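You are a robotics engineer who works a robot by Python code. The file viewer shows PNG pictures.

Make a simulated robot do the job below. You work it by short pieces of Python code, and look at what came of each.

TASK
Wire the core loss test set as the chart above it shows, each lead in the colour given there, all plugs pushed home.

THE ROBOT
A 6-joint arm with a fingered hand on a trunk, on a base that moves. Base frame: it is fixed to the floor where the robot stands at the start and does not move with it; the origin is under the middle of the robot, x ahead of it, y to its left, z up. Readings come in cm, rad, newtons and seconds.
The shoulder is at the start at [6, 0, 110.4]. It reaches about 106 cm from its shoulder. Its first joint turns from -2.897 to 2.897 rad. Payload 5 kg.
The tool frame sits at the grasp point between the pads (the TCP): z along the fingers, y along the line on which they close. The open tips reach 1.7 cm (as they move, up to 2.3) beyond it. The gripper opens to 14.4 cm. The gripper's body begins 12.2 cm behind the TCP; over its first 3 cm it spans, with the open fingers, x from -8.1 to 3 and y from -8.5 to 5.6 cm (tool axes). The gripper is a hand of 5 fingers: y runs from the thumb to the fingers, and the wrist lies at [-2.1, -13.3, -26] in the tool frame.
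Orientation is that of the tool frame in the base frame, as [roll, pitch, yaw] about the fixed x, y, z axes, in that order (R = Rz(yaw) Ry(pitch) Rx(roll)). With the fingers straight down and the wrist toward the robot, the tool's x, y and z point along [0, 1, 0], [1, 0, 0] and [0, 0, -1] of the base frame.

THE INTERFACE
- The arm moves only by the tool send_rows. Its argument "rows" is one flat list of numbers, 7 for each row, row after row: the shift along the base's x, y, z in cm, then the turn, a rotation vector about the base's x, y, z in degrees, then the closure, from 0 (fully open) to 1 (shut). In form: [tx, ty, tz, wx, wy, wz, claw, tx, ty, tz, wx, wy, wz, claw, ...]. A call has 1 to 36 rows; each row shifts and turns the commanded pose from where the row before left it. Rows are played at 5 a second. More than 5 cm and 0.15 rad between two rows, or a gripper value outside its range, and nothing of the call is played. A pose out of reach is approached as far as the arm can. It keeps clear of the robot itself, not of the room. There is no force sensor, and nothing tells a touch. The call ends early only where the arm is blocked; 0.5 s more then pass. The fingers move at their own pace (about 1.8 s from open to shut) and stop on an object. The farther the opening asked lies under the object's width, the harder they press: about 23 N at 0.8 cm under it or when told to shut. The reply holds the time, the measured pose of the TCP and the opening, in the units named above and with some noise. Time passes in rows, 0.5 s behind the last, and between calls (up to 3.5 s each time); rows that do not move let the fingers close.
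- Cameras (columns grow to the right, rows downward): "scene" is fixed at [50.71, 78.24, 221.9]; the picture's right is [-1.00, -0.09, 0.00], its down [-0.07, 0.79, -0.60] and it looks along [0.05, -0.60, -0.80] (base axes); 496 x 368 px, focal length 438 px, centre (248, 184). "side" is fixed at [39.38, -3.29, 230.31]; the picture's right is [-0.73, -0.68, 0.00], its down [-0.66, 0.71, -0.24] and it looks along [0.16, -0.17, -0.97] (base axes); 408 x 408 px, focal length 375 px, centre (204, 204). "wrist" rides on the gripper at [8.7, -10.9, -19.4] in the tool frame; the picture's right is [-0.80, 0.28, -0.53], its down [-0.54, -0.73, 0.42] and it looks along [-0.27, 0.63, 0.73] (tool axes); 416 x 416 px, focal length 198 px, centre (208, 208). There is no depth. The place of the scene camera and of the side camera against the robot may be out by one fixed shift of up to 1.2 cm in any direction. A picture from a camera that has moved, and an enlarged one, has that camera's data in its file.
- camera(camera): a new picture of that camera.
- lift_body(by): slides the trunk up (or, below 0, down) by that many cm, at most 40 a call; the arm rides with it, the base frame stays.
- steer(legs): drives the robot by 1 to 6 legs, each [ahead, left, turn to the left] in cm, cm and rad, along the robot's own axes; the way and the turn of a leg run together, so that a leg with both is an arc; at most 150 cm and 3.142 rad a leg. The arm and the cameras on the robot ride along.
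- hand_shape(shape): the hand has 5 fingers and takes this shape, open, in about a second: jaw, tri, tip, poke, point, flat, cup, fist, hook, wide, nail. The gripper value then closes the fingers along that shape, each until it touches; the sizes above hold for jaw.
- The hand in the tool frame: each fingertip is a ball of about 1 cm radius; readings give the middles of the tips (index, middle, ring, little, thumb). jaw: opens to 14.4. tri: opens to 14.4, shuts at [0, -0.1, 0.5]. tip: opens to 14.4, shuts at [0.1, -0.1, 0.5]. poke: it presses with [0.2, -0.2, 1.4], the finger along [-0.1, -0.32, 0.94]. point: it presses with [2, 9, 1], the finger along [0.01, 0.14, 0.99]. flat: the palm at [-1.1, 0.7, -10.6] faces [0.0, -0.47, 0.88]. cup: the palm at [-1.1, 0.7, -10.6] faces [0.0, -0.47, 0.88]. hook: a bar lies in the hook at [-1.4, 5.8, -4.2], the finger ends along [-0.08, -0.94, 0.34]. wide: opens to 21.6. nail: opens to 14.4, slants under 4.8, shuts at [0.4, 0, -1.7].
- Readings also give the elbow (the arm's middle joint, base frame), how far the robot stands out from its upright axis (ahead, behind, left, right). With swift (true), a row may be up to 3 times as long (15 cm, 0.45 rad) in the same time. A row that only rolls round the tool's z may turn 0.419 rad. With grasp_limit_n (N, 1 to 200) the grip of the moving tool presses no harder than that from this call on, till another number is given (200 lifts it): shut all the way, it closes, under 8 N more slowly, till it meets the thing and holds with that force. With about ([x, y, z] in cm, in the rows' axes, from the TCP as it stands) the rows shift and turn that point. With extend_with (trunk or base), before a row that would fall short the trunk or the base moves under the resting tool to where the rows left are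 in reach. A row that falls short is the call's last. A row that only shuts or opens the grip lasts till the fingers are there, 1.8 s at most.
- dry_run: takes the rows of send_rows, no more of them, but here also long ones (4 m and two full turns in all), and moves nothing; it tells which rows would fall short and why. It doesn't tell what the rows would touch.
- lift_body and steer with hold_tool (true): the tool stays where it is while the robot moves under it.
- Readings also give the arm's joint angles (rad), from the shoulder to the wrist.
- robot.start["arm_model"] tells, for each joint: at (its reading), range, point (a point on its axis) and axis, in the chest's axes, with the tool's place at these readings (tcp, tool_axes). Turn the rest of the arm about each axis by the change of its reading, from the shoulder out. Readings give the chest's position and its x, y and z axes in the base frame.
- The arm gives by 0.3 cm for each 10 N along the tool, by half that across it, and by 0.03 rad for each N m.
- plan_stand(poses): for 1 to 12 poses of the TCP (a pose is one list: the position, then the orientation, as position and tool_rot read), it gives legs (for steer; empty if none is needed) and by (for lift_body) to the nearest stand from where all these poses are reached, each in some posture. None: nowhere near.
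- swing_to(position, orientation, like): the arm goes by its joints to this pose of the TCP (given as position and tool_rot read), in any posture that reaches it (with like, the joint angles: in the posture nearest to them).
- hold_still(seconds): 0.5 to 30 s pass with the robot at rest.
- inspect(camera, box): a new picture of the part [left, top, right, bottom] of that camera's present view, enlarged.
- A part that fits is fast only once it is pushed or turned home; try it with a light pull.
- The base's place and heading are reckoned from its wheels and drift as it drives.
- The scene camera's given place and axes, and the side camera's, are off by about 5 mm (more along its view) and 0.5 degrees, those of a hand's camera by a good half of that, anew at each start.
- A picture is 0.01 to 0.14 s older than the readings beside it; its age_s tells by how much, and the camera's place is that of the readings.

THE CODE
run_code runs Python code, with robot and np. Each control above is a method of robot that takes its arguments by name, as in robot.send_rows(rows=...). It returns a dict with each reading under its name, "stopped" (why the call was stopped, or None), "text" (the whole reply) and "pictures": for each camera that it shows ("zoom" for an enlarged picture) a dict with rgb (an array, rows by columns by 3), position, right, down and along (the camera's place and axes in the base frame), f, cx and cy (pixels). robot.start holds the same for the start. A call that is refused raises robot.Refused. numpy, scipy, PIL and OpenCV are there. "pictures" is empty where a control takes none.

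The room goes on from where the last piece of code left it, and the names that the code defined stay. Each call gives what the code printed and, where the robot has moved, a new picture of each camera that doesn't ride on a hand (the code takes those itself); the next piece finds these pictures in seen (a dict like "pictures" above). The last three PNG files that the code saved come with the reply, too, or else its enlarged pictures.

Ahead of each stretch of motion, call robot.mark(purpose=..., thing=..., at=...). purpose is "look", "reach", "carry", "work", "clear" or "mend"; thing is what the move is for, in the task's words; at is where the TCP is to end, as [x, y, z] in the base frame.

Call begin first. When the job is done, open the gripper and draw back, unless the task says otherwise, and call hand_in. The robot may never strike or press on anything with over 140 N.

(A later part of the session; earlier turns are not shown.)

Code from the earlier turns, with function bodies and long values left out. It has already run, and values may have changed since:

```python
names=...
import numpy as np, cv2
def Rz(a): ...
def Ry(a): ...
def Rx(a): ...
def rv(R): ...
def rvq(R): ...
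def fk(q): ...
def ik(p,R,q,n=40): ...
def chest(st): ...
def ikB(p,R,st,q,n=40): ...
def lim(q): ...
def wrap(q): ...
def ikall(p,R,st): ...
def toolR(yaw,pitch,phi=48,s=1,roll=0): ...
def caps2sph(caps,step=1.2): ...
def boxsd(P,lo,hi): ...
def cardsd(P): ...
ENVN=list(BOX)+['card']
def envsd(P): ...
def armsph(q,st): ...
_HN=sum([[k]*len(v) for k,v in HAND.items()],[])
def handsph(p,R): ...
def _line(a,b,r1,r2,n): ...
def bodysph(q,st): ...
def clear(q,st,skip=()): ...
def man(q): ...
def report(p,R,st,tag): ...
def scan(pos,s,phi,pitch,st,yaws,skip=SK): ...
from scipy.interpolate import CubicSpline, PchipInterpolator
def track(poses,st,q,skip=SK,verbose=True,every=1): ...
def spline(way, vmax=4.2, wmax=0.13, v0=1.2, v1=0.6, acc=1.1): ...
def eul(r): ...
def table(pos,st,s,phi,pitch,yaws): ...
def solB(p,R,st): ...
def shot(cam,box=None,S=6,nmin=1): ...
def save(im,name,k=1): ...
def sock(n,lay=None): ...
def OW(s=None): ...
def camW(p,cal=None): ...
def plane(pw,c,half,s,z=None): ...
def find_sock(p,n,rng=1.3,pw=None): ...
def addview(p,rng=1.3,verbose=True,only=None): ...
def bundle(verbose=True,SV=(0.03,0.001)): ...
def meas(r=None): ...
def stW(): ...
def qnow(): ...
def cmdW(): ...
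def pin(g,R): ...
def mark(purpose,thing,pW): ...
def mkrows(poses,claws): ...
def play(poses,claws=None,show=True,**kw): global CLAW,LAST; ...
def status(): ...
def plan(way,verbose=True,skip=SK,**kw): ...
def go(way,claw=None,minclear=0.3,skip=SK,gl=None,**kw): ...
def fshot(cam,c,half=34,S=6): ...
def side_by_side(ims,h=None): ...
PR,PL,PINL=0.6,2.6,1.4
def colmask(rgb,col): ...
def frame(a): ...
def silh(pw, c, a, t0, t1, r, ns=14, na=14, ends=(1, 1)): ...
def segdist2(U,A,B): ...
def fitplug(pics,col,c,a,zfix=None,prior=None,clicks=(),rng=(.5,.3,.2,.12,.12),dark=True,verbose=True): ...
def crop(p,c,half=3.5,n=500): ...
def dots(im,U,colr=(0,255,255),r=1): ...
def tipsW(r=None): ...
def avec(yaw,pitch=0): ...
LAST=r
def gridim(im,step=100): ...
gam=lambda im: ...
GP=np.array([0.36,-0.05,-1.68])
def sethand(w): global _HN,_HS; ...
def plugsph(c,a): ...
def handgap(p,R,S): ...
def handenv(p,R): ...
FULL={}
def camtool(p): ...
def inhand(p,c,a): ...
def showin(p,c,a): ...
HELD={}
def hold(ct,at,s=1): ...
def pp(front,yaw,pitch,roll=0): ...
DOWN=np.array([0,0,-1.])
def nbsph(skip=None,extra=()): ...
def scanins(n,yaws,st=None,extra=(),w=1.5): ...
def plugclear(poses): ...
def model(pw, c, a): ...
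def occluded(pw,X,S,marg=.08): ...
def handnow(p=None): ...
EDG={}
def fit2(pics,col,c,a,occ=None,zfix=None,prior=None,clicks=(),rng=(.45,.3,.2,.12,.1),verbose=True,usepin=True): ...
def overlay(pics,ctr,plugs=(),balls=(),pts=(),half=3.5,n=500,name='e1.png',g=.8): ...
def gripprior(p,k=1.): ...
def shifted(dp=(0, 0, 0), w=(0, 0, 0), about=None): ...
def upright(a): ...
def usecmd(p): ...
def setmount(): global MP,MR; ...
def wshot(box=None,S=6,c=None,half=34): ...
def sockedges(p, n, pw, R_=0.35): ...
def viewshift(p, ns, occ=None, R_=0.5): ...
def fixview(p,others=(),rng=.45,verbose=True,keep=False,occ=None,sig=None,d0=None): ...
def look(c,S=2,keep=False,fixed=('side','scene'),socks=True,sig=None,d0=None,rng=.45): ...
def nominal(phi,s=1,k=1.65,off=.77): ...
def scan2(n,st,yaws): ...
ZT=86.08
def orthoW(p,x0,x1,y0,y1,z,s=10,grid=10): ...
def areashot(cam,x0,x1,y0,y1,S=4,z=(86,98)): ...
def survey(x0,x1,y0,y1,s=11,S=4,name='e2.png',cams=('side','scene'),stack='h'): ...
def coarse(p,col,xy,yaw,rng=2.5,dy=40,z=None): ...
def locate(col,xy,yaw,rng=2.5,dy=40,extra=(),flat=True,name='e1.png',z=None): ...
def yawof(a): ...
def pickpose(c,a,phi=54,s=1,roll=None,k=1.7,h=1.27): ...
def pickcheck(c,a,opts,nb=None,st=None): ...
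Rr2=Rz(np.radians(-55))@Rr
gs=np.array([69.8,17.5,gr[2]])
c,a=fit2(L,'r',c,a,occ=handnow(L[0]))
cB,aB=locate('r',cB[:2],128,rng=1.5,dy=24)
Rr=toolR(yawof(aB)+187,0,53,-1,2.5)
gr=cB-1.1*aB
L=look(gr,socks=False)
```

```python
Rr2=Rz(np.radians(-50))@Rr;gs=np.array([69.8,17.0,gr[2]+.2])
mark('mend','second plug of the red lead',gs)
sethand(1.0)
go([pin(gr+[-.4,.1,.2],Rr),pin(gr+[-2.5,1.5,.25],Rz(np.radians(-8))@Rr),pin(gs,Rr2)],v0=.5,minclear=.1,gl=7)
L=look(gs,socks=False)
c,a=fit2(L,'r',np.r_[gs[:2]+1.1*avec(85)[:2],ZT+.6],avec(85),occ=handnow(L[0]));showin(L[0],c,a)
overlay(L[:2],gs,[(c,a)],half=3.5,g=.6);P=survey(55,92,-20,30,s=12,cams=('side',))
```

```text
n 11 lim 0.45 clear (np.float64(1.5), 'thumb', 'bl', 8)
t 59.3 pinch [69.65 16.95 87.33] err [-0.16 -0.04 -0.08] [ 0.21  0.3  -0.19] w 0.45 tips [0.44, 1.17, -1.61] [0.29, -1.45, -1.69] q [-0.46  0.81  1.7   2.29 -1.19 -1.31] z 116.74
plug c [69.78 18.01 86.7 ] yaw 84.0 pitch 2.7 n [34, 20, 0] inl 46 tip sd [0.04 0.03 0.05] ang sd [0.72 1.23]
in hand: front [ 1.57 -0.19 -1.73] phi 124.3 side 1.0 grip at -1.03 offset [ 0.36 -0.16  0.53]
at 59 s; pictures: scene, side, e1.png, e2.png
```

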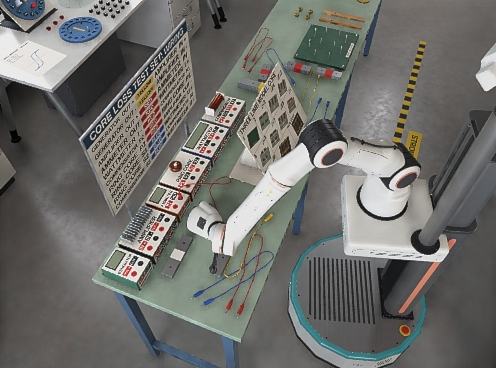

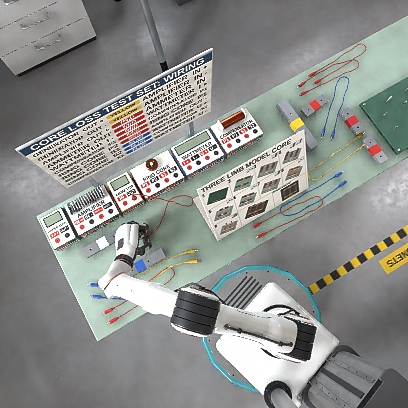

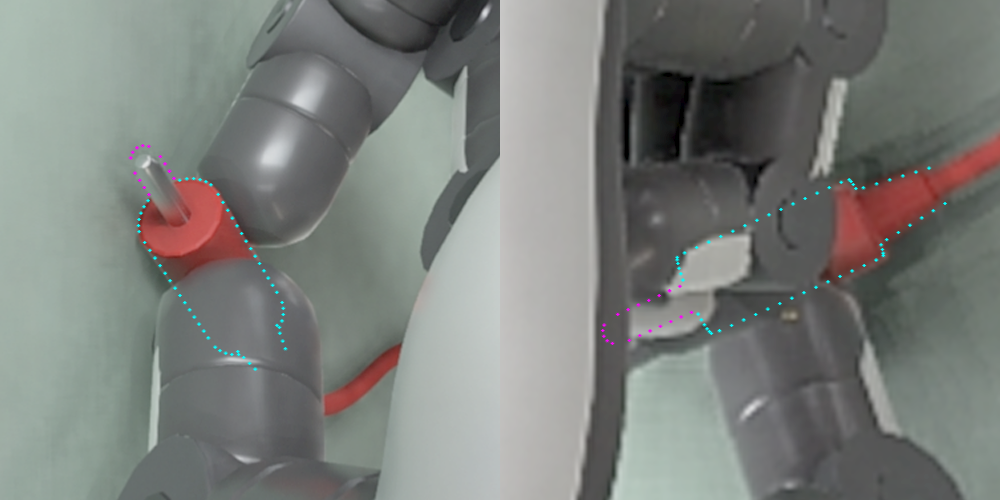

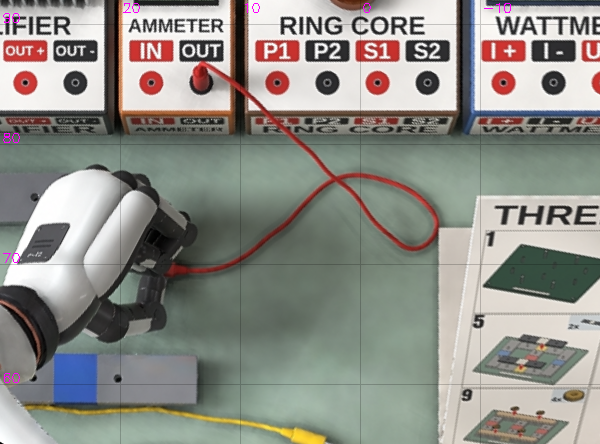

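```python
mark('reach','second plug of the red lead',gs)
play([cmdW()]*2,0.83)
c0_=np.array([69.8,18.1,ZT+.6]);a0_=avec(85)
g,Rg=pickpose(c0_,a0_,58)
sethand(2.4)
go([pin(gs+[0,-.2,1.0],toolR(85,0,100,1,-2.5)),pin(g+[0,0,1.3],Rg)],minclear=.2)
L=look(g+[0,0,-.3]);c,a,sc=coarse(L[0],'r',c0_[:2]-1.3*a0_[:2],85,1.5,24)
c,a=fit2(L,'r',c,a,occ=handnow(L[0]),zfix=ZT+.6)
overlay(L,g,[(c,a)],half=4);
```

```text
t 61.0 pinch [69.65 16.95 87.28] err [-0.16 -0.04 -0.13] [ 0.21  0.3  -0.02] w 2.54 tips [0.4, 2.26, -1.54] [0.3, -2.32, -1.8] q [-0.46  0.81  1.7   2.29 -1.19 -1.31] z 116.74
n 13 lim 0.32 clear (np.float64(1.0), 'thumb', 'bl', 0)
t 64.3 pinch [69.56 16.18 88.48] err [-0.1  -0.22 -0.17] [ 0.14  0.32 -0.08] w 2.49 tips [0.4, 2.26, -1.54] [0.37, -2.26, -1.74] q [ 0.03  0.56  2.24 -0.21 -0.62  1.1 ] z 116.72
sockets 10 / 10 dvW [ 0.02  0.01 -0.09] [ 0.11  0.08 -0.12] med 0.3
plug c [68.79 18.45 86.66] yaw 129.4 pitch -0.4 n [65, 69, 68] inl 195 tip sd [0.01 0.01 0.02] ang sd [0.21 0.39]
at 64 s; pictures: scene, side, e1.png
```

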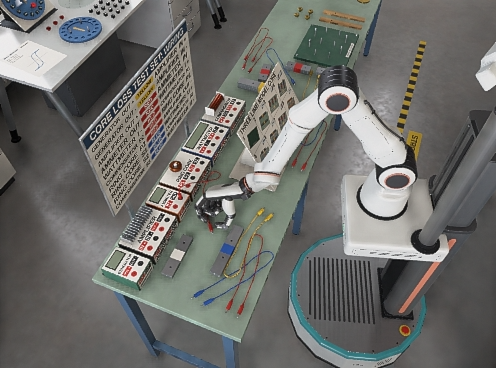

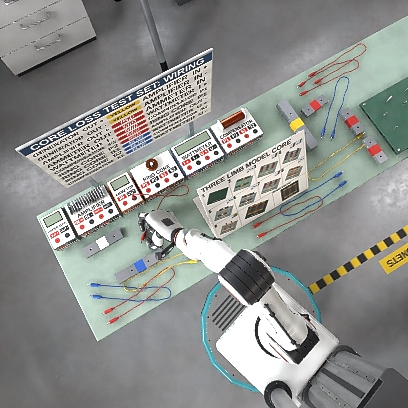

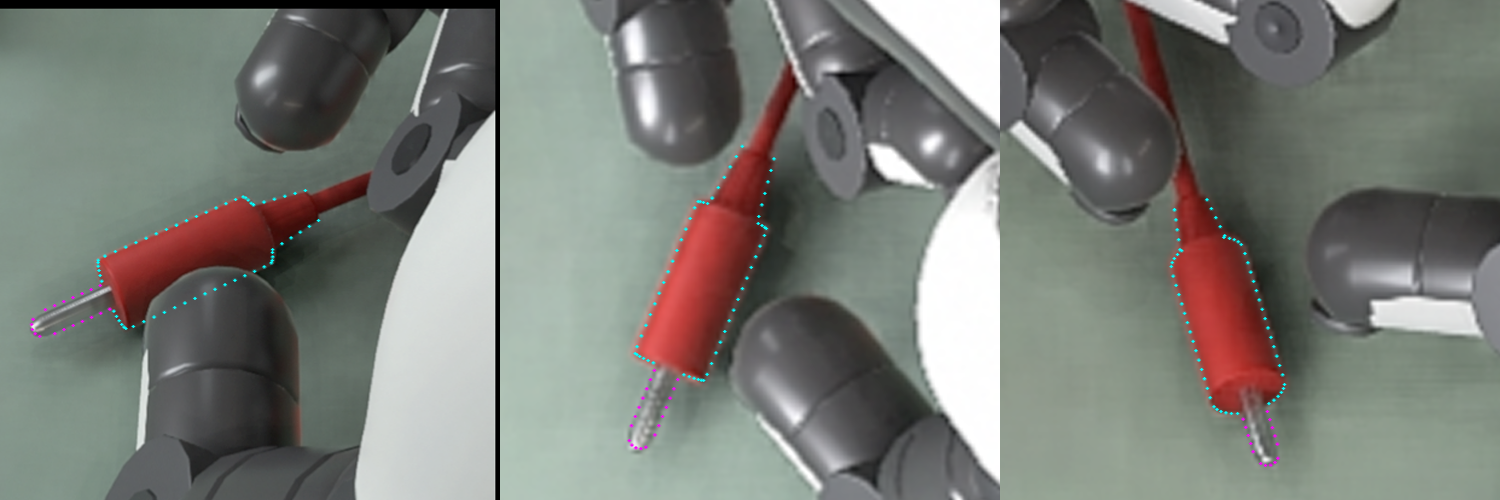

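```python
cB,aB=c,a
for y in (129,120,112):
    print(y);mid=cB-1.5*aB;pickcheck(mid+1.5*avec(y),avec(y),[(1,58),(1,64)])
P=survey(55,92,-20,30,s=12)
```

```text
129
1 58 hand 1.7 palm-inst curl 1.34 q [ 0.21  0.78  1.82 -1.45 -0.92  1.75] lim 0.74 man 9 clear -2.2 fore-card 
1 64 hand 2.2 palm-inst curl 1.9 q [ 0.17  0.72  1.87 -1.45 -0.8   1.65] lim 0.69 man 8 clear -0.3 fore-card 
120
1 58 hand 2.0 thumb-bl curl 1.34 q [ 0.19  0.73  1.93 -1.27 -0.82  1.64] lim 0.63 man 8 clear -1.4 fore-card 
1 64 hand 2.0 thumb-bl curl 1.9 q [ 0.15  0.68  1.97 -1.25 -0.7   1.53] lim 0.59 man 7 clear 0.7 fore-card 
112
1 58 hand 1.6 thumb-bl curl 1.34 q [ 0.17  0.69  2.02 -1.07 -0.74  1.52] lim 0.55 man 7 clear 0.1 fore-card 
1 64 hand 1.6 thumb-bl curl 1.9 q [ 0.12  0.64  2.05 -1.03 -0.62  1.4 ] lim 0.52 man 6 clear 1.6 thumb-bl
at 64 s; pictures: e2.png
```

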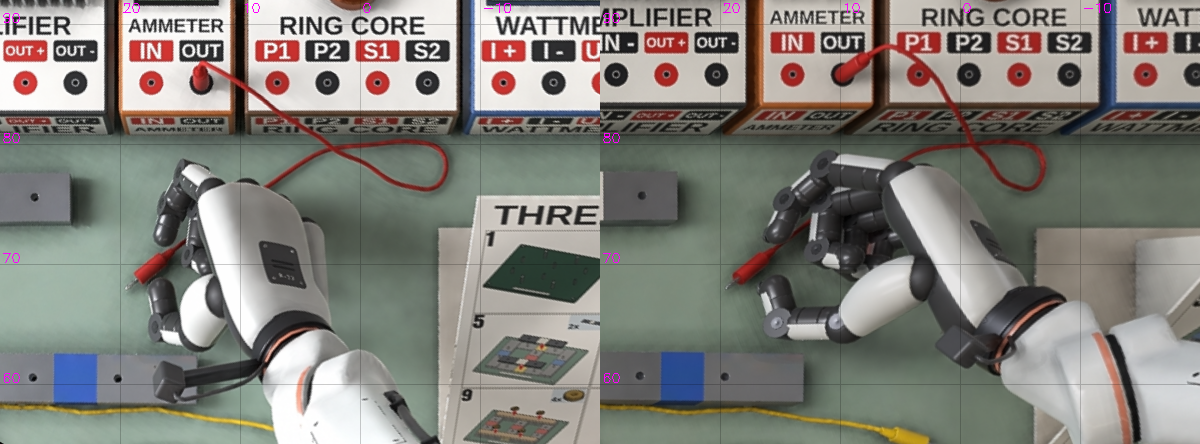

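```python
Rg=toolR(118,0,64,1,-2.5);g=cB-1.7*aB;g[2]=ZT+1.15
mark('reach','second plug of the red lead',g)
sethand(2.3)
go([pin(g+[0,0,1.1],Rg),pin(g,Rg)],claw=.835,v1=.25,minclear=.1)
play([pin(g,Rg)],1.0,grasp_limit_n=6)
mark('carry','red lead to WATTMETER I +',g+[0,0,2])
Rg2=Rz(np.radians(-6))@Rg
play([pin(g+[0,0,.1],Rg),pin(g+[0,0,.4],Rg),pin(g+[0,0,1.0],Rz(np.radians(-3))@Rg),pin(g+[0,0,1.8],Rg2)])
nominal(64);L=look(g+[0,0,1.2]);t,R=camtool(L[0]);cp,ap=t+R@HELD['ct'],R@HELD['at']
c,a=fit2(L,'r',cp,ap,occ=handnow(L[0]));ct,at=showin(L[0],c,a)
overlay(L,g+[0,0,1.2],[(c,a)],half=3.5);
```

```text
n 9 lim 0.33 clear (np.float64(1.0), 'fore', 'card', 8)
t 66.6 pinch [69.9  16.81 87.23] err [ 0.02 -0.32  0.  ] [0.09 0.16 0.05] w 2.54 tips [0.4, 2.26, -1.54] [0.5, -2.31, -1.66] q [ 0.15  0.68  1.98 -1.23 -0.68  1.52] z 116.73
t 68.3 pinch [69.99 16.95 87.2 ] err [ 0.11 -0.18 -0.03] [ 0.09  0.16 -0.01] w 0.58 tips [0.54, 0.98, -1.59] [0.42, -1.66, -1.91] q [ 0.15  0.68  1.98 -1.22 -0.68  1.52] z 116.72
t 70.2 pinch [69.84 17.17 89.02] err [-0.04  0.04 -0.01] [0.15 0.34 0.17] w 0.51 tips [0.58, 1.04, -1.64] [0.27, -1.56, -1.87] q [ 0.13  0.6   2.05 -1.1  -0.61  1.48] z 116.72
sockets 6 / 6 dvW [-0.09  0.15 -0.02] [0.13 0.06 0.21] med 0.4
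plug c [68.74 18.93 88.5 ] yaw 116.6 pitch -2.9 n [61, 52, 51] inl 152 tip sd [0.01 0.01 0.03] ang sd [0.34 0.65]
in hand: front [ 1.79 -0.4  -0.44] phi 67.0 side -4.3 grip at -1.82 offset [-0.24 -0.21  0.53]
at 70 s; pictures: scene, side, e1.png
```

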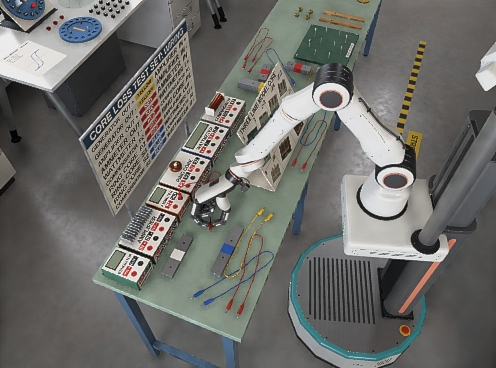

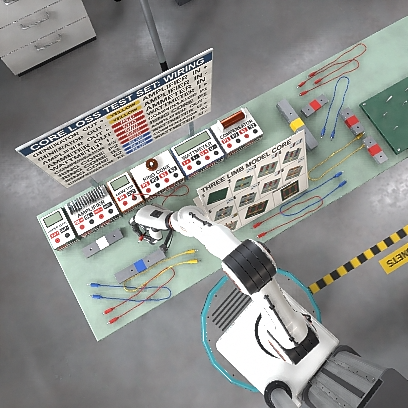

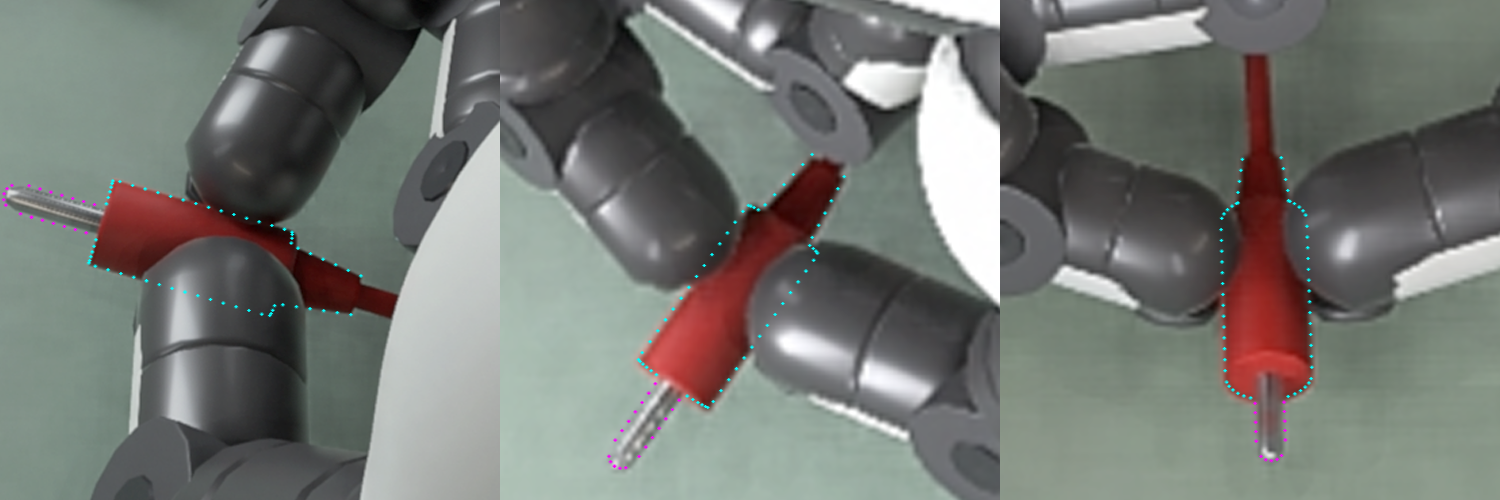

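```python
lib15=r'''
def inprior(p,ct0,at0,sp=.08,sa=(.09,.04)):
    # the plug stays near its last measured place in the hand, but may tip about the pinch line
    t,R=camtool(p);piv=ct0-1.35*at0
    def pr(c,a):
        ct=R.T@(c-t);at=R.T@a;d=ct+((piv-ct)@at)*at-piv;da=at-at0
        return np.r_[d/sp,np.array([da[0],da[2]])/sa[0],da[1]/sa[1]]
    return pr
def measure(n,col,contact=0.,show=True,name='e1.png',inhole=False,half=2.8,keep=False):
    global L
    so=sock(n);pc,Rc=cmdW();cen=pc+Rc@(HELD['ct']-.6*HELD['at'])+[0,0,contact]
    L=look(cen,sig=[.1,.1,.4] if contact else None,d0=[0,0,contact] if contact else None,keep=keep)
    t,R=camtool(L[0]);cp,ap=t+R@HELD['ct'],R@HELD['at'];p0=inprior(L[0],HELD['ct'],HELD['at'])
    pr=(lambda c,a:np.r_[p0(c,a)*.6,(c+a*(c[2]-so[2])-so)[:2]/.03]) if inhole else p0
    c,a=fit2(L,col,cp,ap,occ=handnow(L[0]),prior=pr,usepin=not inhole,verbose=False);ct,at=inhand(L[0],c,a);tip=c+PINL*a
    print('n',[len(o[0]) for o in EDG['obs']],'inl',EDG['inl'],'| in hand',ct,'phi %.1f side %.1f'%(np.degrees(np.arctan2(at[0],at[2])),np.degrees(np.arcsin(at[1]))),'moved tip',ct+PINL*at-HELD['ct']-PINL*HELD['at'],
      '| tip-sock',tip-so,'sd',EDG['tipsd'][:2],'gap %.2f'%(c[2]-so[2]),'lean',np.degrees(-a[:2]))
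    if show:overlay(L,c-.6*a,[(c,a)],pts=[so],half=half,n=420,name=name)
    return c,a,ct,at
def carry(way,gl=10,minclear=.5,**kw):
    sethand(.9);poses,info=plan(way,verbose=False,**kw);pc=plugclear(poses);nb=min(min(handgap(*P_,nbsph()).values()) for P_ in poses);print('plug clear',pc,'seated plugs',nb)
    if pc<.1 or nb<-.1:raise RuntimeError('too close')
    return go(way,gl=gl,minclear=minclear,**kw)
'''
open('lib15.py','w').write(lib15);exec(lib15)
hold(ct,at);so=sock('WI+');YAW=82
sethand(1.6);print(handenv(*pp(so-[0,0,.2],YAW,90)))
way=[pp([70.5,18,94],106,22),pp([78,7,99.5],92,62),pp(so+[-.3,3,5.5],84,86),pp(so+[0,0,1.8],YAW,90)]
mark('carry','red lead to WATTMETER I +',way[-1][0])
carry(way)
c,a,ct,at=measure('WI+','r',keep=True);P=survey(60,96,-35,25,s=11)
```

```text
{'palm': (1.85, 'ring'), 'thumb': (0.51, 'inst'), 'index': (0.79, 'inst'), 'curl': (3.01, 'inst'), 'cam': (3.27, 'inst')}
plug clear 0.4 seated plugs 5.36
Traceback (most recent call last):
  File "code58", line 31, in <module>
    carry(way)
    ~~~~~^^^^^
RuntimeError: plan not safe: {'n': 18, 'lim': np.float64(0.46), 'man': np.float64(0.4), 'jump': np.float64(1.71), 'clear': (np.float64(3.2), 'thumb', 'bl', 0), 'q': array([-0.05,  0.91,  1.53,  2.01, -1.46, -1.57])}
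at 70 s; pictures: none, as the robot has not moved
```

```python
lib16=r'''
def route(goal,vias,focus=None,f0=.08,f1=.88,qg=None,start=None,st=None,q0=None,n=14,pre=()):
    # focus point follows a smooth curve through the vias; the wrist joints run evenly from start to goal
    focus=GP if focus is None else focus;st=st or stW();p0,R0=start or cmdW();p1,R1=goal
    q0=ikB(p0,R0,st,qnow() if q0 is None else q0)[0]
    if qg is None:qg=solB(p1,R1,st)
    X=np.array([p0+R0@focus]+[np.asarray(v,float) for v in vias]+[p1+R1@focus]);s=np.r_[0,np.cumsum(np.linalg.norm(np.diff(X,axis=0),axis=1))];s/=s[-1];cv=PchipInterpolator(s,X)
    c,C=chest(st);out=[]
    for u in np.linspace(0,1,n+1)[1:]:
        v=np.clip((u-f0)/(f1-f0),0,1);v=.5*v+.5*v*v*(3-2*v)
        R=C@fk(q0+v*(qg-q0))[1]
        if v<=0:R=R0
        if v>=1:R=R1
        out.append((cv(u)-R@focus,R))
    return out
def ypr(R):
    F=R@HELD['F'];a=F[:,0];l=F[:,1];return round(float(np.degrees(np.arctan2(l[1],l[0]))-90)),round(float(np.degrees(-np.arcsin(a[2])))),round(float(np.degrees(np.arcsin(l[2]))))
'''
open('lib16.py','w').write(lib16);exec(lib16)
way=route(pp(so+[0,0,1.8],YAW,90),[[70,18.5,94],[77,8,99.5],so+[-.5,3,6]],focus=HELD['ct'],f0=.05,f1=.85)
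print([ypr(R) for p,R in way])
mark('carry','red lead to WATTMETER I +',way[-1][0])
carry(way)
c,a,ct,at=measure('WI+','r',keep=True);P=survey(60,96,-35,25,s=11)
```

```text
[(-244, -2, -4), (-243, 0, -11), (-243, 4, -20), (-243, 11, -30), (-243, 19, -38), (-243, 29, -42), (-246, 38, -42), (-251, 48, -37), (-259, 59, -28), (-267, 71, -18), (86, 82, -8), (82, 90, 0), (82, 90, 0), (82, 90, 0)]
plug clear 0.4 seated plugs 5.35
n 26 lim 0.18 clear (np.float64(3.4), 'fore', 'card', 0)
t 75.9 pinch [ 83.61 -10.58  95.64] err [-0.01  0.09 -0.1 ] [ 0.08  0.33 -0.05] w 0.09 tips [0.47, 0.98, -1.46] [0.29, -1.62, -1.73] q [-0.05  0.92  1.52  2.01 -1.46 -1.58] z 116.72
sockets 5 / 6 dvW [ 0.02  0.05 -0.13] [-0.04  0.06 -0.08] med 0.7
n [52, 24, 31] inl 97 | in hand [ 1.74 -0.34 -0.29] phi 70.9 side -5.4 moved tip [-0.02  0.03  0.06] | tip-sock [ 0.01 -0.03  0.28] sd [0.02 0.05] gap 1.68 lean [ 0.54 -3.94]
at 76 s; pictures: scene, side, e1.png, e2.png
```

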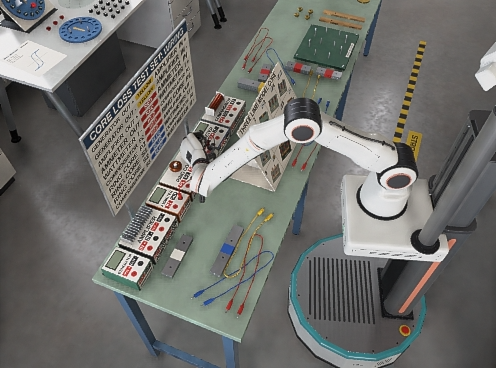

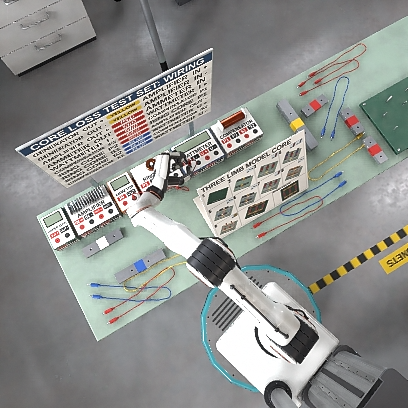

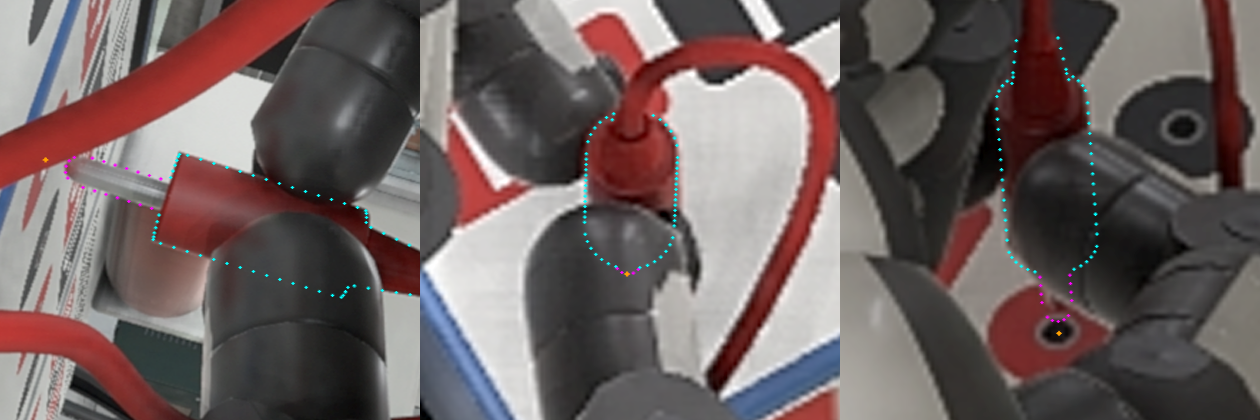

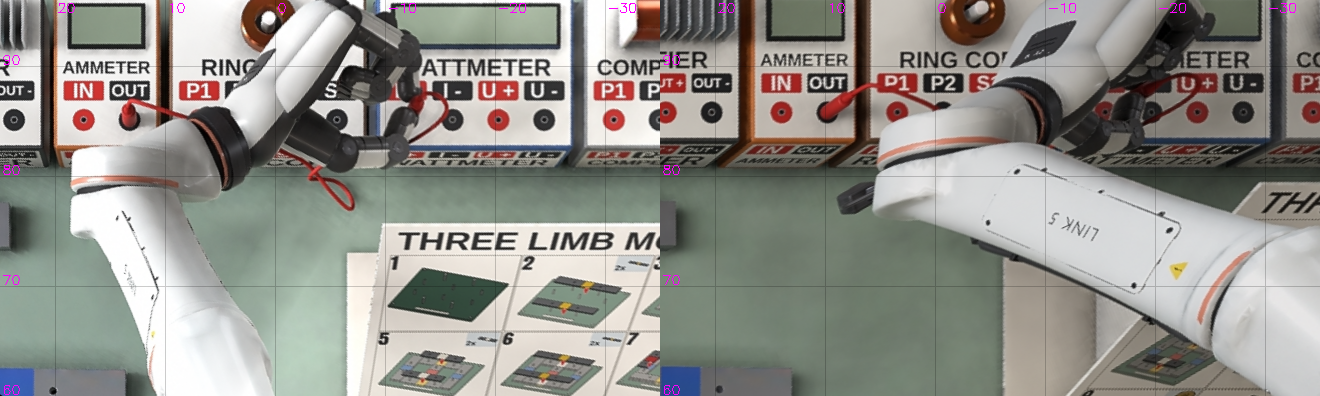

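```python
lib17=r'''
def enter(n,c,a,ct,at,depth=.55,tilt=1.,gl=16):
    so=sock(n);hold(ct,at,HELD['s']);pc,Rc=cmdW();tip=c+PINL*a;tipc=pc+Rc@(ct+PINL*at);w=upright(a)*tilt;d=so-tip
    m=max(1,int(np.ceil(max(np.linalg.norm(w)/.06,np.linalg.norm(d[:2])/.5))));z1=min(0,d[2]+.22) if d[2]<-.15 else d[2]+.2
    P=[shifted(np.r_[d[:2],z1]*(i+1)/m,w*(i+1)/m,tipc) for i in range(m)]
    P+=[shifted(np.r_[d[:2],d[2]+z],w,tipc) for z in [.12]+list(-np.linspace(0,depth,3)[1:])]
    sethand(1.);info=track(P+[(P[-1][0]-[0,0,1.7-depth],P[-1][1])],stW(),qnow(),verbose=False);print('home clearance',info['clear'],'lim',info['lim'])
    if info['clear'][0]<.2:raise RuntimeError('too close')
    mark('work','plug into '+LABEL[n],P[-1][0]);return play(P,1.0,grasp_limit_n=gl)
def press(n,c,a,extra=.35,wig=.09,gl=22):
    so=sock(n);gap=c[2]-so[2];top=c-1.6*a;d=(so-top)[:2]*1.15;t,R=camtool(L[0]);lag=max(0,t[2]-cmdW()[0][2]);D=gap-lag+extra
    print('shift',d,'down %.2f'%D);m=max(2,int(np.ceil(D/.3)))
    P=[shifted(np.r_[d,-.05])]
    for i in range(m):
        an=i*2.2;P.append(shifted(np.r_[d+wig*np.array([np.cos(an),np.sin(an)])*(i>=m-3),-D*(i+1)/m]))
    P.append(shifted(np.r_[d,-D]))
    mark('work','plug into '+LABEL[n],P[-1][0]);return play(P,1.0,grasp_limit_n=gl)
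LABEL=dict(zip(names,['GENERATOR OUT +','GENERATOR OUT -','AMPLIFIER IN +','AMPLIFIER IN -','AMPLIFIER OUT +','AMPLIFIER OUT -','AMMETER IN','AMMETER OUT','RING CORE P1','RING CORE P2','RING CORE S1','RING CORE S2','WATTMETER I +','WATTMETER I -','WATTMETER U +','WATTMETER U -','COMPENSATOR P1','COMPENSATOR P2','COMPENSATOR S1','COMPENSATOR S2']))
'''
open('lib17.py','w').write(lib17);exec(lib17)
enter('WI+',c,a,ct,at)
c,a,ct,at=measure('WI+','r',contact=.05,inhole=True)
```

```text
home clearance (np.float64(1.4), 'palm', 'ring', 5) lim 0.86
t 77.5 pinch [ 83.61 -10.34  94.93] err [0.02 0.07 0.07] [-0.02 -0.04 -0.2 ] w 0.09 tips [0.47, 0.98, -1.46] [0.05, -1.48, -1.74] q [-0.07  0.97  1.5   2.   -1.54 -1.53] z 116.72
no sockets seen
n [29, 29, 30] inl 82 | in hand [ 1.52 -0.33 -0.41] phi 69.9 side -4.9 moved tip [-0.22  0.03 -0.11] | tip-sock [ 0.02 -0.01 -0.14] sd [0.02 0.03] gap 1.26 lean [-0.31  1.02]
at 77 s; pictures: scene, side, e1.png
```

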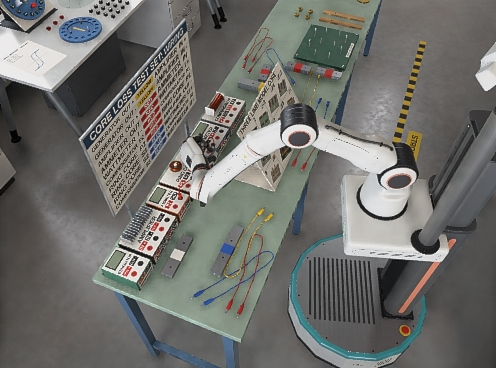

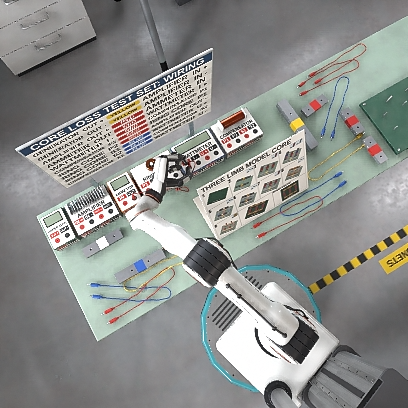

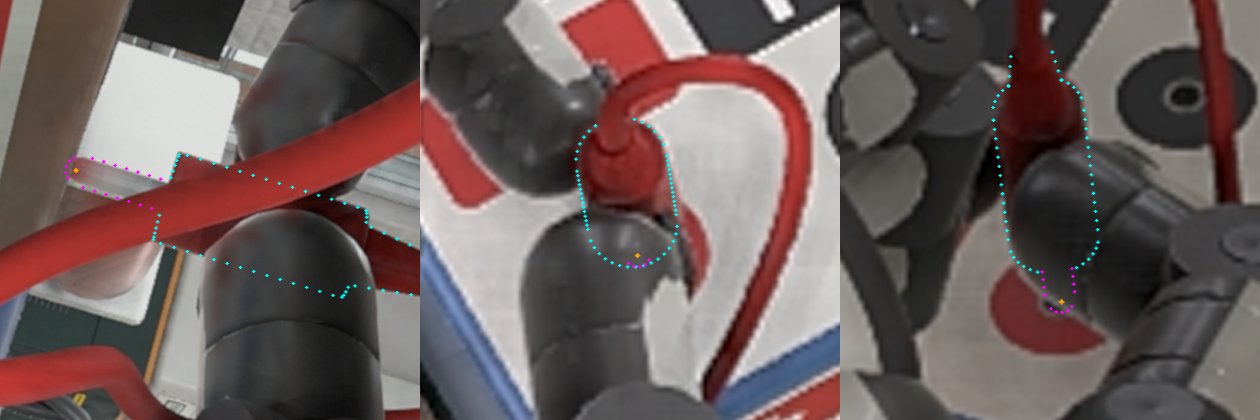

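```python
overlay([L[0],L[2]],so+[0,0,.2],[],pts=[],half=1.3,n=600,g=.6);print(LAST['text'][:400])
```

```text
t: 77.5
position: [76.14, -34.51, 94.72]
tool_rot: [2.86, 1.224, 0.87]
gripper_width: 0.09
shape: nail
fingertips: [[0.47, 0.98, -1.46], [-1.23, -0.26, -8.3], [-3.55, -0.54, -9.42], [-5.23, -0.81, -10.0], [0.05, -1.48, -1.74]]
joint angles: [-0.068, 0.967, 0.0, 1.497, 2.005, -1.536, -1.532]
elbow: [44.29, -8.76, 134.05]
joints allow a turn about the tool's z of: [1.222, -0.873]
trunk travel left (
at 77 s; pictures: e1.png
```

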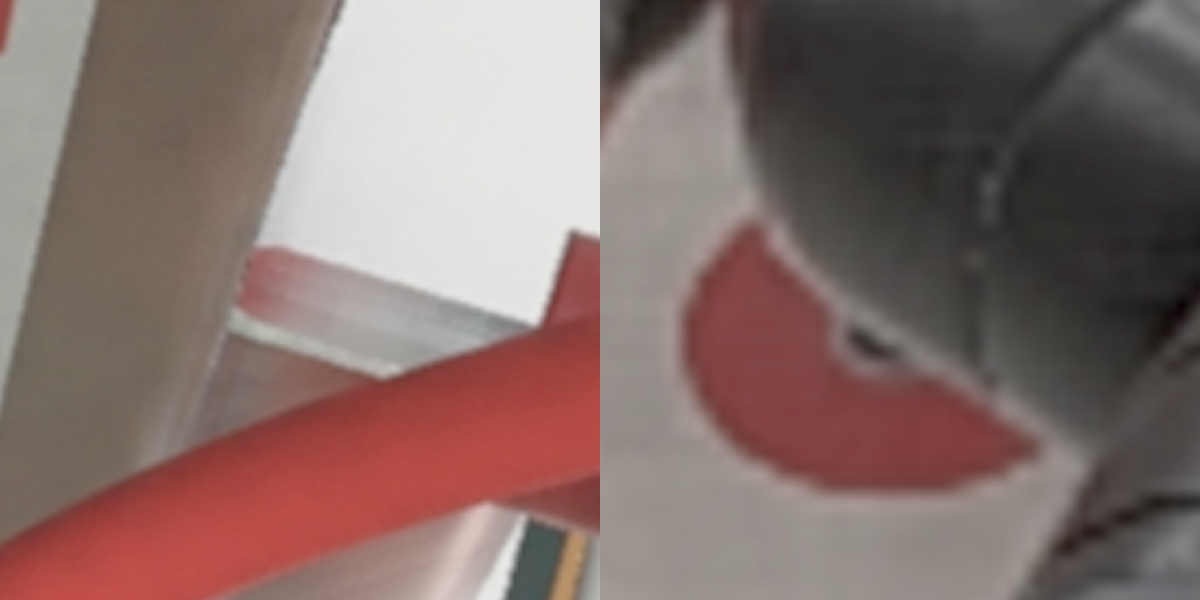

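```python
t,R=camtool(L[0]);occ=handnow(L[0])
for pr in (None,inprior(L[0],ct,at,.15,(.15,.06))):
    c_,a_=fit2(L,'r',c,a,occ=occ,prior=pr);print('tip',c_+PINL*a_-so,'lean',np.degrees(-a_[:2]),'rear',c_-2.6*a_-so);showin(L[0],c_,a_)
c_,a_=fit2(L[1:],'r',c,a,occ=occ,prior=lambda c,a:np.array([(c[2]-so[2]-1.35)/.04]));print('fixed only: tip',c_+PINL*a_-so,'lean',np.degrees(-a_[:2]),'rear',c_-2.6*a_-so)
im=overlay([L[2]],so+[0,0,.2],[(so+[0,0,1.35],DOWN)],pts=[so],half=1.3,n=450,g=.6,name=None)
save(np.hstack([im,overlay(L[1:],so+[0,0,4],[(c_,a_)],half=1.8,n=450,g=.6,name=None)]),'e1.png')
```

```text
plug c [ 83.34 -11.23  93.38] yaw -81.8 pitch 88.3 n [45, 29, 30] inl 93 tip sd [0.02 0.05 0.01] ang sd [0.87 0.37]
tip [ 0.01 -0.05 -0.14] lean [-0.24  1.66] rear [-0.    0.06  3.86]
in hand: front [ 1.51 -0.33 -0.39] phi 69.2 side -4.9 grip at -1.55 offset [-0.29 -0.14  0.74]
plug c [ 83.34 -11.23  93.38] yaw -81.7 pitch 88.3 n [45, 29, 30] inl 93 tip sd [0.02 0.05 0.01] ang sd [0.86 0.36]
tip [ 0.01 -0.05 -0.14] lean [-0.24  1.65] rear [-0.    0.06  3.86]
in hand: front [ 1.51 -0.33 -0.39] phi 69.2 side -4.9 grip at -1.55 offset [-0.29 -0.14  0.74]
plug c [ 83.41 -11.29  93.46] yaw -58.3 pitch 85.8 n [31, 31] inl 59 tip sd [0.08 0.05 0.03] ang sd [0.85 1.28]
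fixed only: tip [ 0.13 -0.16 -0.05] lean [-2.23  3.6 ] rear [-0.02  0.09  3.94]
at 77 s; pictures: e1.png
```

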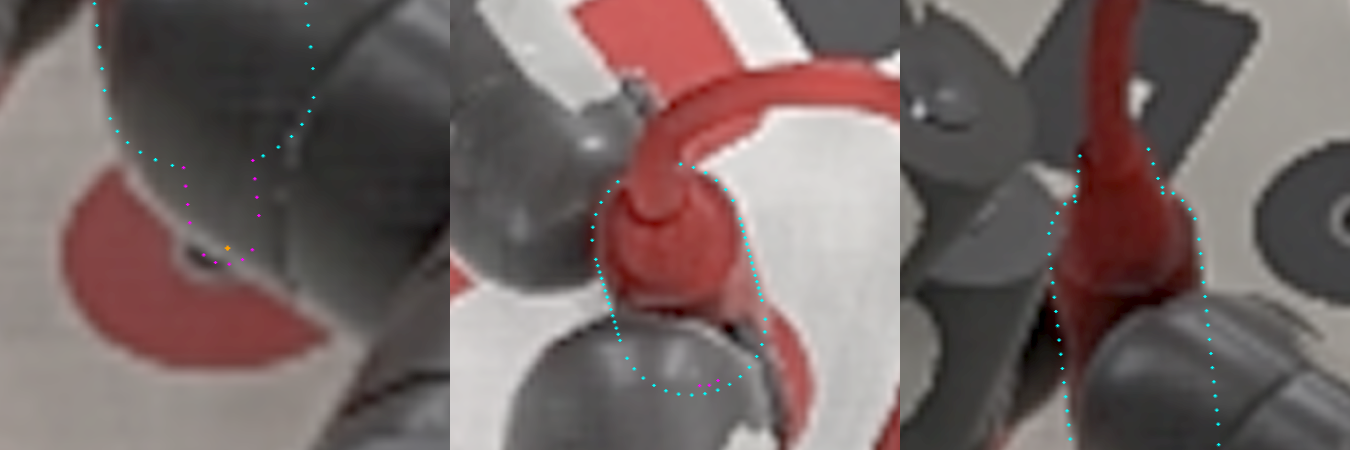

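```python
a_=np.array([.015,-.04,-1]);a_/=np.linalg.norm(a_);w=upright(a_);tipc=so+[.06,-.12,-.3];d=np.array([-.06,.12,0])
hold(ct,at)
mark('mend','plug into WATTMETER I +',cmdW()[0])
play([shifted([0,0,.4]),shifted(d+[0,0,.42],w,tipc),shifted(d+[0,0,.25],w,tipc),shifted(d+[0,0,.05],w,tipc),shifted(d+[0,0,-.2],w,tipc)],1.0,grasp_limit_n=22)
c,a,ct,at=measure('WI+','r',contact=.05,inhole=False)
overlay([L[0],L[2]],so+[0,0,.2],[],pts=[],half=1.3,n=400,g=.6,name='e2.png');
```

```text
t 79.0 pinch [ 83.5  -10.43  94.61] err [-0.07 -0.01 -0.09] [ 0.36  0.03 -0.16] w 0.0 tips [0.47, 0.91, -1.36] [0.05, -1.48, -1.74] q [-0.06  0.95  1.5   2.01 -1.48 -1.56] z 116.72
sockets 1 / 1 dvW [0.03 0.03 0.01] [ 0.   -0.    0.01] med 0.0
n [34, 24, 27] inl 80 | in hand [ 1.52 -0.33 -0.32] phi 72.6 side -4.7 moved tip [ 0.02 -0.    0.03] | tip-sock [-0.01  0.11 -0.4 ] sd [0.03 0.08] gap 0.99 lean [-0.04 -3.98]
at 79 s; pictures: scene, side, e1.png, e2.png
```

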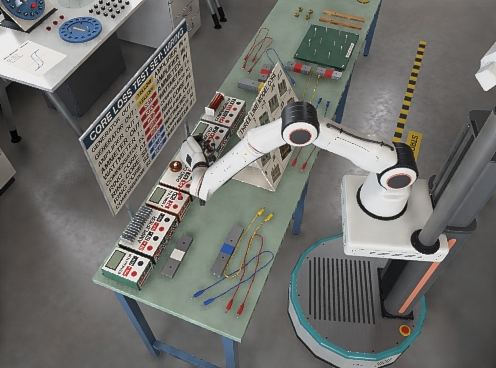

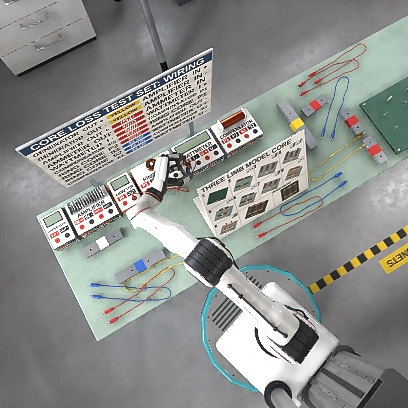

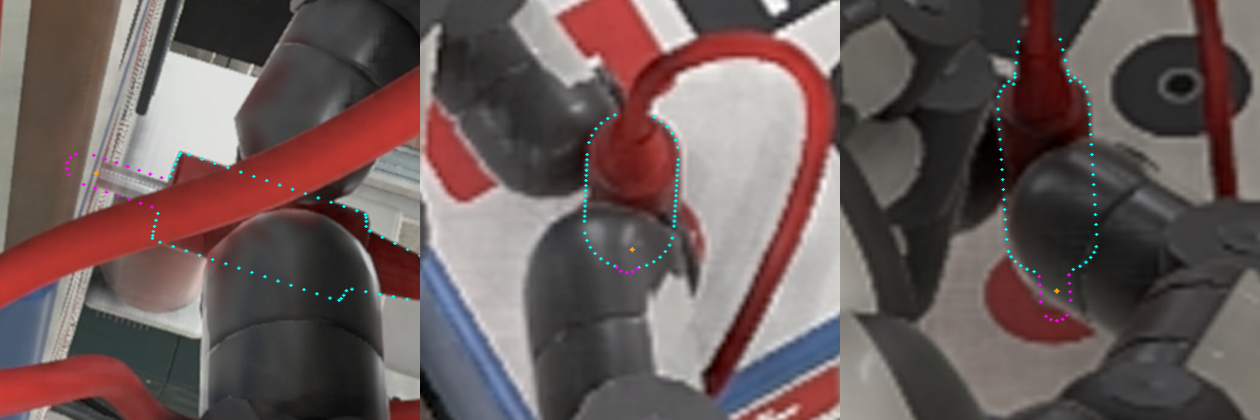

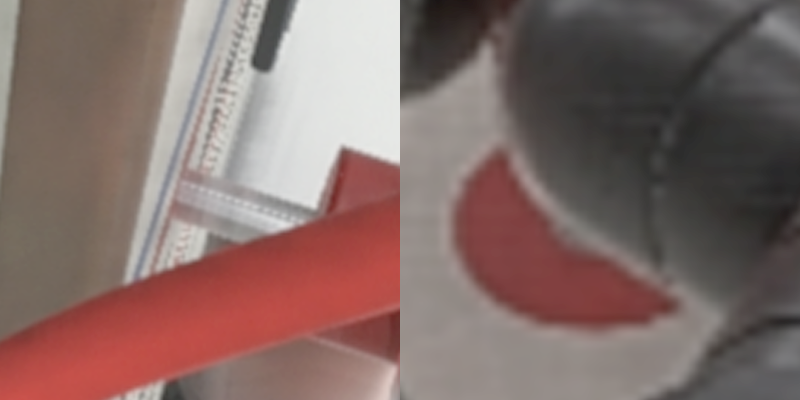

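```python
c,a=fit2(L,'r',c,a,occ=handnow(L[0]),usepin=False,prior=lambda c,a:(c+a*(c[2]-so[2])-so)[:2]/.02);print(np.degrees(-a[:2]))
hold(*inhand(L[0],c,a))
press('WI+',c,a)
c,a,ct,at=measure('WI+','r',contact=.25,inhole=True)
```

```text
plug c [ 83.33 -11.26  93.11] yaw 80.3 pitch 87.3 n [25, 27, 26] inl 73 tip sd [0.02 0.02 0.01] ang sd [0.41 0.26]
[-0.45 -2.67]
shift [0.02 0.13] down 1.33
t 80.6 pinch [ 83.62 -10.18  93.48] err [0.03 0.1  0.11] [ 0.17 -0.16 -0.09] w 0.0 tips [0.47, 0.91, -1.36] [-0.02, -1.5, -1.72] q [-0.06  0.97  1.49  2.01 -1.49 -1.55] z 116.72
no sockets seen
n [23, 19, 23] inl 52 | in hand [ 1.22 -0.28 -0.3 ] phi 67.9 side -3.0 moved tip [-0.32  0.07  0.05] | tip-sock [ 0.02 -0.04 -1.22] sd [0.03 0.04] gap 0.18 lean [-1.07  0.89]
at 81 s; pictures: scene, side, e1.png
```

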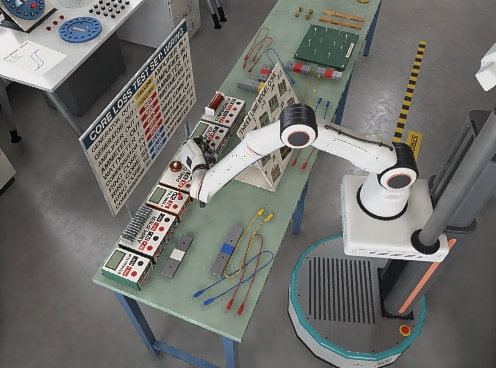

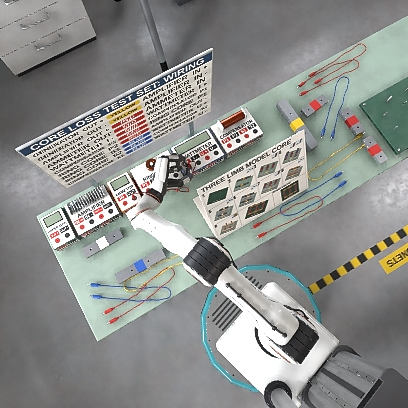

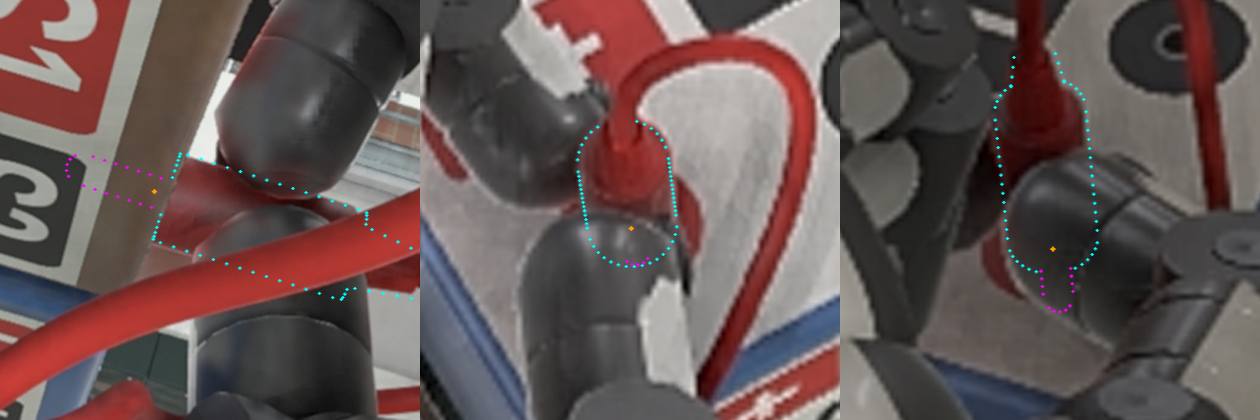

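```python
def height(n,col,pics=None,z0=.15,name='e1.png',occ=True):
    so=sock(n);P=pics or [fshot(k,so+[0,0,2]) for k in ('side','scene')]
    c,a=fit2(P,col,so+[0,0,z0],DOWN,occ=handnow() if occ else None,usepin=False,verbose=False,prior=lambda c,a:np.r_[(c+a*(c[2]-so[2])-so)[:2]/.015,a[:2]/.012],rng=(.3,.2,.12,.1))
    print(n,'gap %.2f'%(c[2]-so[2]),'sd %.2f'%EDG['tipsd'][2],'lean',np.degrees(-a[:2]),'n',[len(o[0]) for o in EDG['obs']])
    return overlay(P,so+[0,0,2.2],[(so,DOWN)],half=2.2,n=400,g=.6,name=name)
i1=height('MO','r',name=None);i2=height('WI+','r',name=None);save(np.hstack([i1,i2]),'e1.png')
```

```text
MO gap -0.00 sd 0.03 lean [-0.16 -0.69] n [46, 52]
WI+ gap -0.04 sd 0.05 lean [ 0.37 -0.45] n [17, 25]
at 81 s; pictures: e1.png
```

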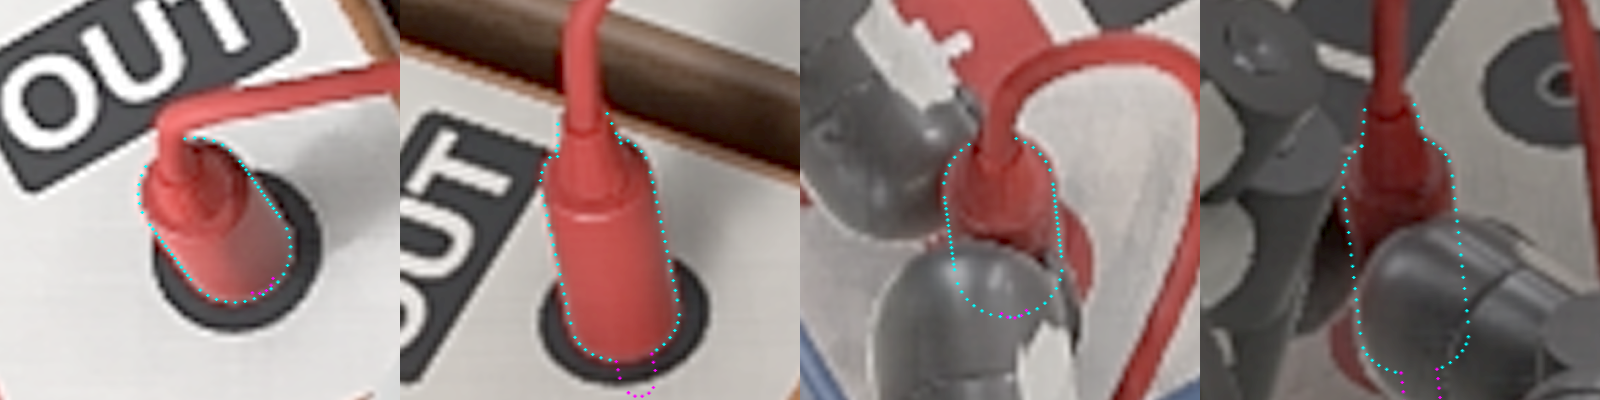

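```python
lib18=r'''
def pull(n,col,up=.38):
    mark('work','plug in '+LABEL[n],cmdW()[0]+[0,0,up])
    play([shifted([0,0,up*.5]),shifted([0,0,up*.8]),shifted([0,0,up])],1.0,grasp_limit_n=4)
    return height(n,col)
def letgo(n,col,claw=.845):
    FULL[n]=col;mark('clear','plug in '+LABEL[n],cmdW()[0]+[0,0,4])
    play([shifted([0,0,-.08])]*4,claw,grasp_limit_n=6,show=False);sethand(2.2)
def awaypts(back=2.6,up=3.5):
    p,R=cmdW();h=-R[:,2].copy();h[2]=0;h/=np.linalg.norm(h);g=p+R@GP
    return [g+h*back*.55+[0,0,up*.2],g+h*back+[0,0,up]]
def reach(goal,vias,claw=.84,f0=.15,f1=.88,minclear=.2,nbmin=0.,qg=None,**kw):
    way=route(goal,vias,f0=f0,f1=f1,qg=qg,n=24);sethand(2.2);poses,info=plan(way,verbose=False,**kw)
    nb=min(min(handgap(*P_,nbsph()).values()) for P_ in poses);print('seated plugs',nb)
    if nb<nbmin:raise RuntimeError('too close to seated plugs')
    return go(way,claw=claw,minclear=minclear,**kw)
'''
open('lib18.py','w').write(lib18);exec(lib18)
pull('WI+','r')
```

```text
t 81.6 pinch [ 83.63 -10.32  93.65] err [ 0.03 -0.03 -0.1 ] [ 0.35  0.01 -0.22] w 0.0 tips [0.52, 0.85, -1.47] [0.11, -1.65, -1.73] q [-0.06  0.97  1.49  2.01 -1.49 -1.55] z 116.71
WI+ gap 0.01 sd 0.05 lean [ 0.07 -0.44] n [16, 24]
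at 82 s; pictures: scene, side, e1.png
```

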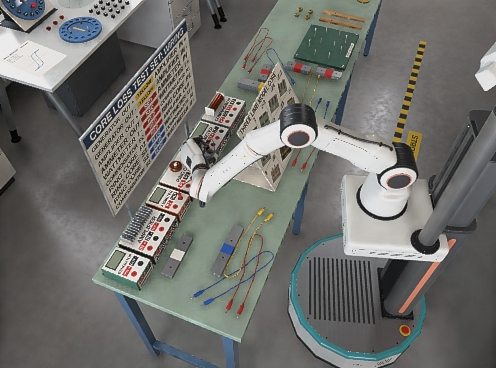

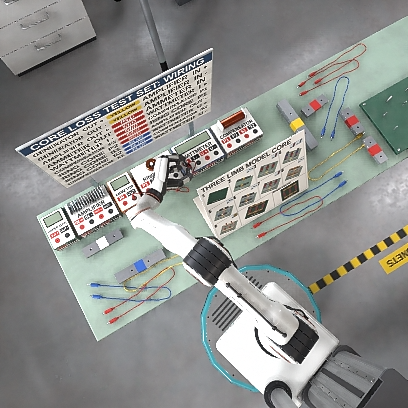

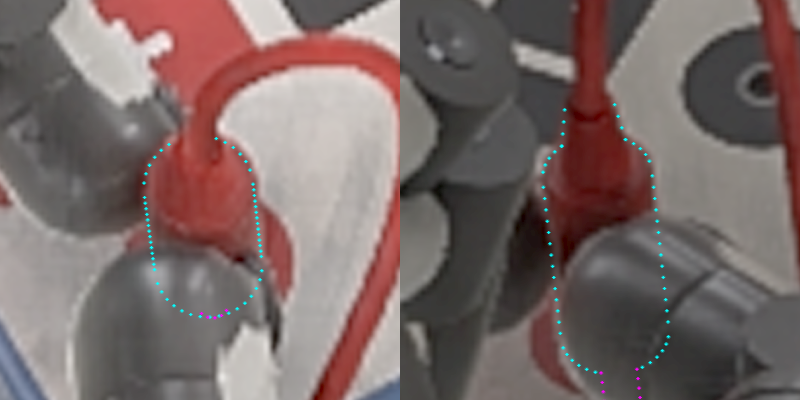

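```python
letgo('WI+','r')
goal=pin([63,24,104],toolR(72,25,62))
reach(goal,awaypts()+[[78,3,103]],f0=.12,f1=1.0)
P=survey(60,96,-35,25,s=13,S=6)
a_=areashot('side',70,90,-20,18,6);b_=areashot('scene',70,90,-20,18,6);save(side_by_side([a_['rgb'],b_['rgb']]),'e1.png');R2pics=(a_,b_)
height('WI+','r',name='e3.png');
import shutil;print(shutil.which('gcc'),shutil.which('cc'))
```

```text
seated plugs 1.57
n 16 lim 0.37 clear (np.float64(1.5), 'index', 'ring', 0)
t 86.8 pinch [ 63.    24.   103.83] err [-0.    0.   -0.17] [0.19 0.09 0.01] w 2.29 tips [0.39, 2.27, -1.57] [0.34, -2.27, -1.82] q [-0.48  0.22  2.02  2.49 -0.85 -1.19] z 116.74
WI+ gap 0.01 sd 0.04 lean [ 0.36 -0.64] n [22, 35]
None None
at 87 s; pictures: scene, side, e2.png, e1.png, e3.png
```

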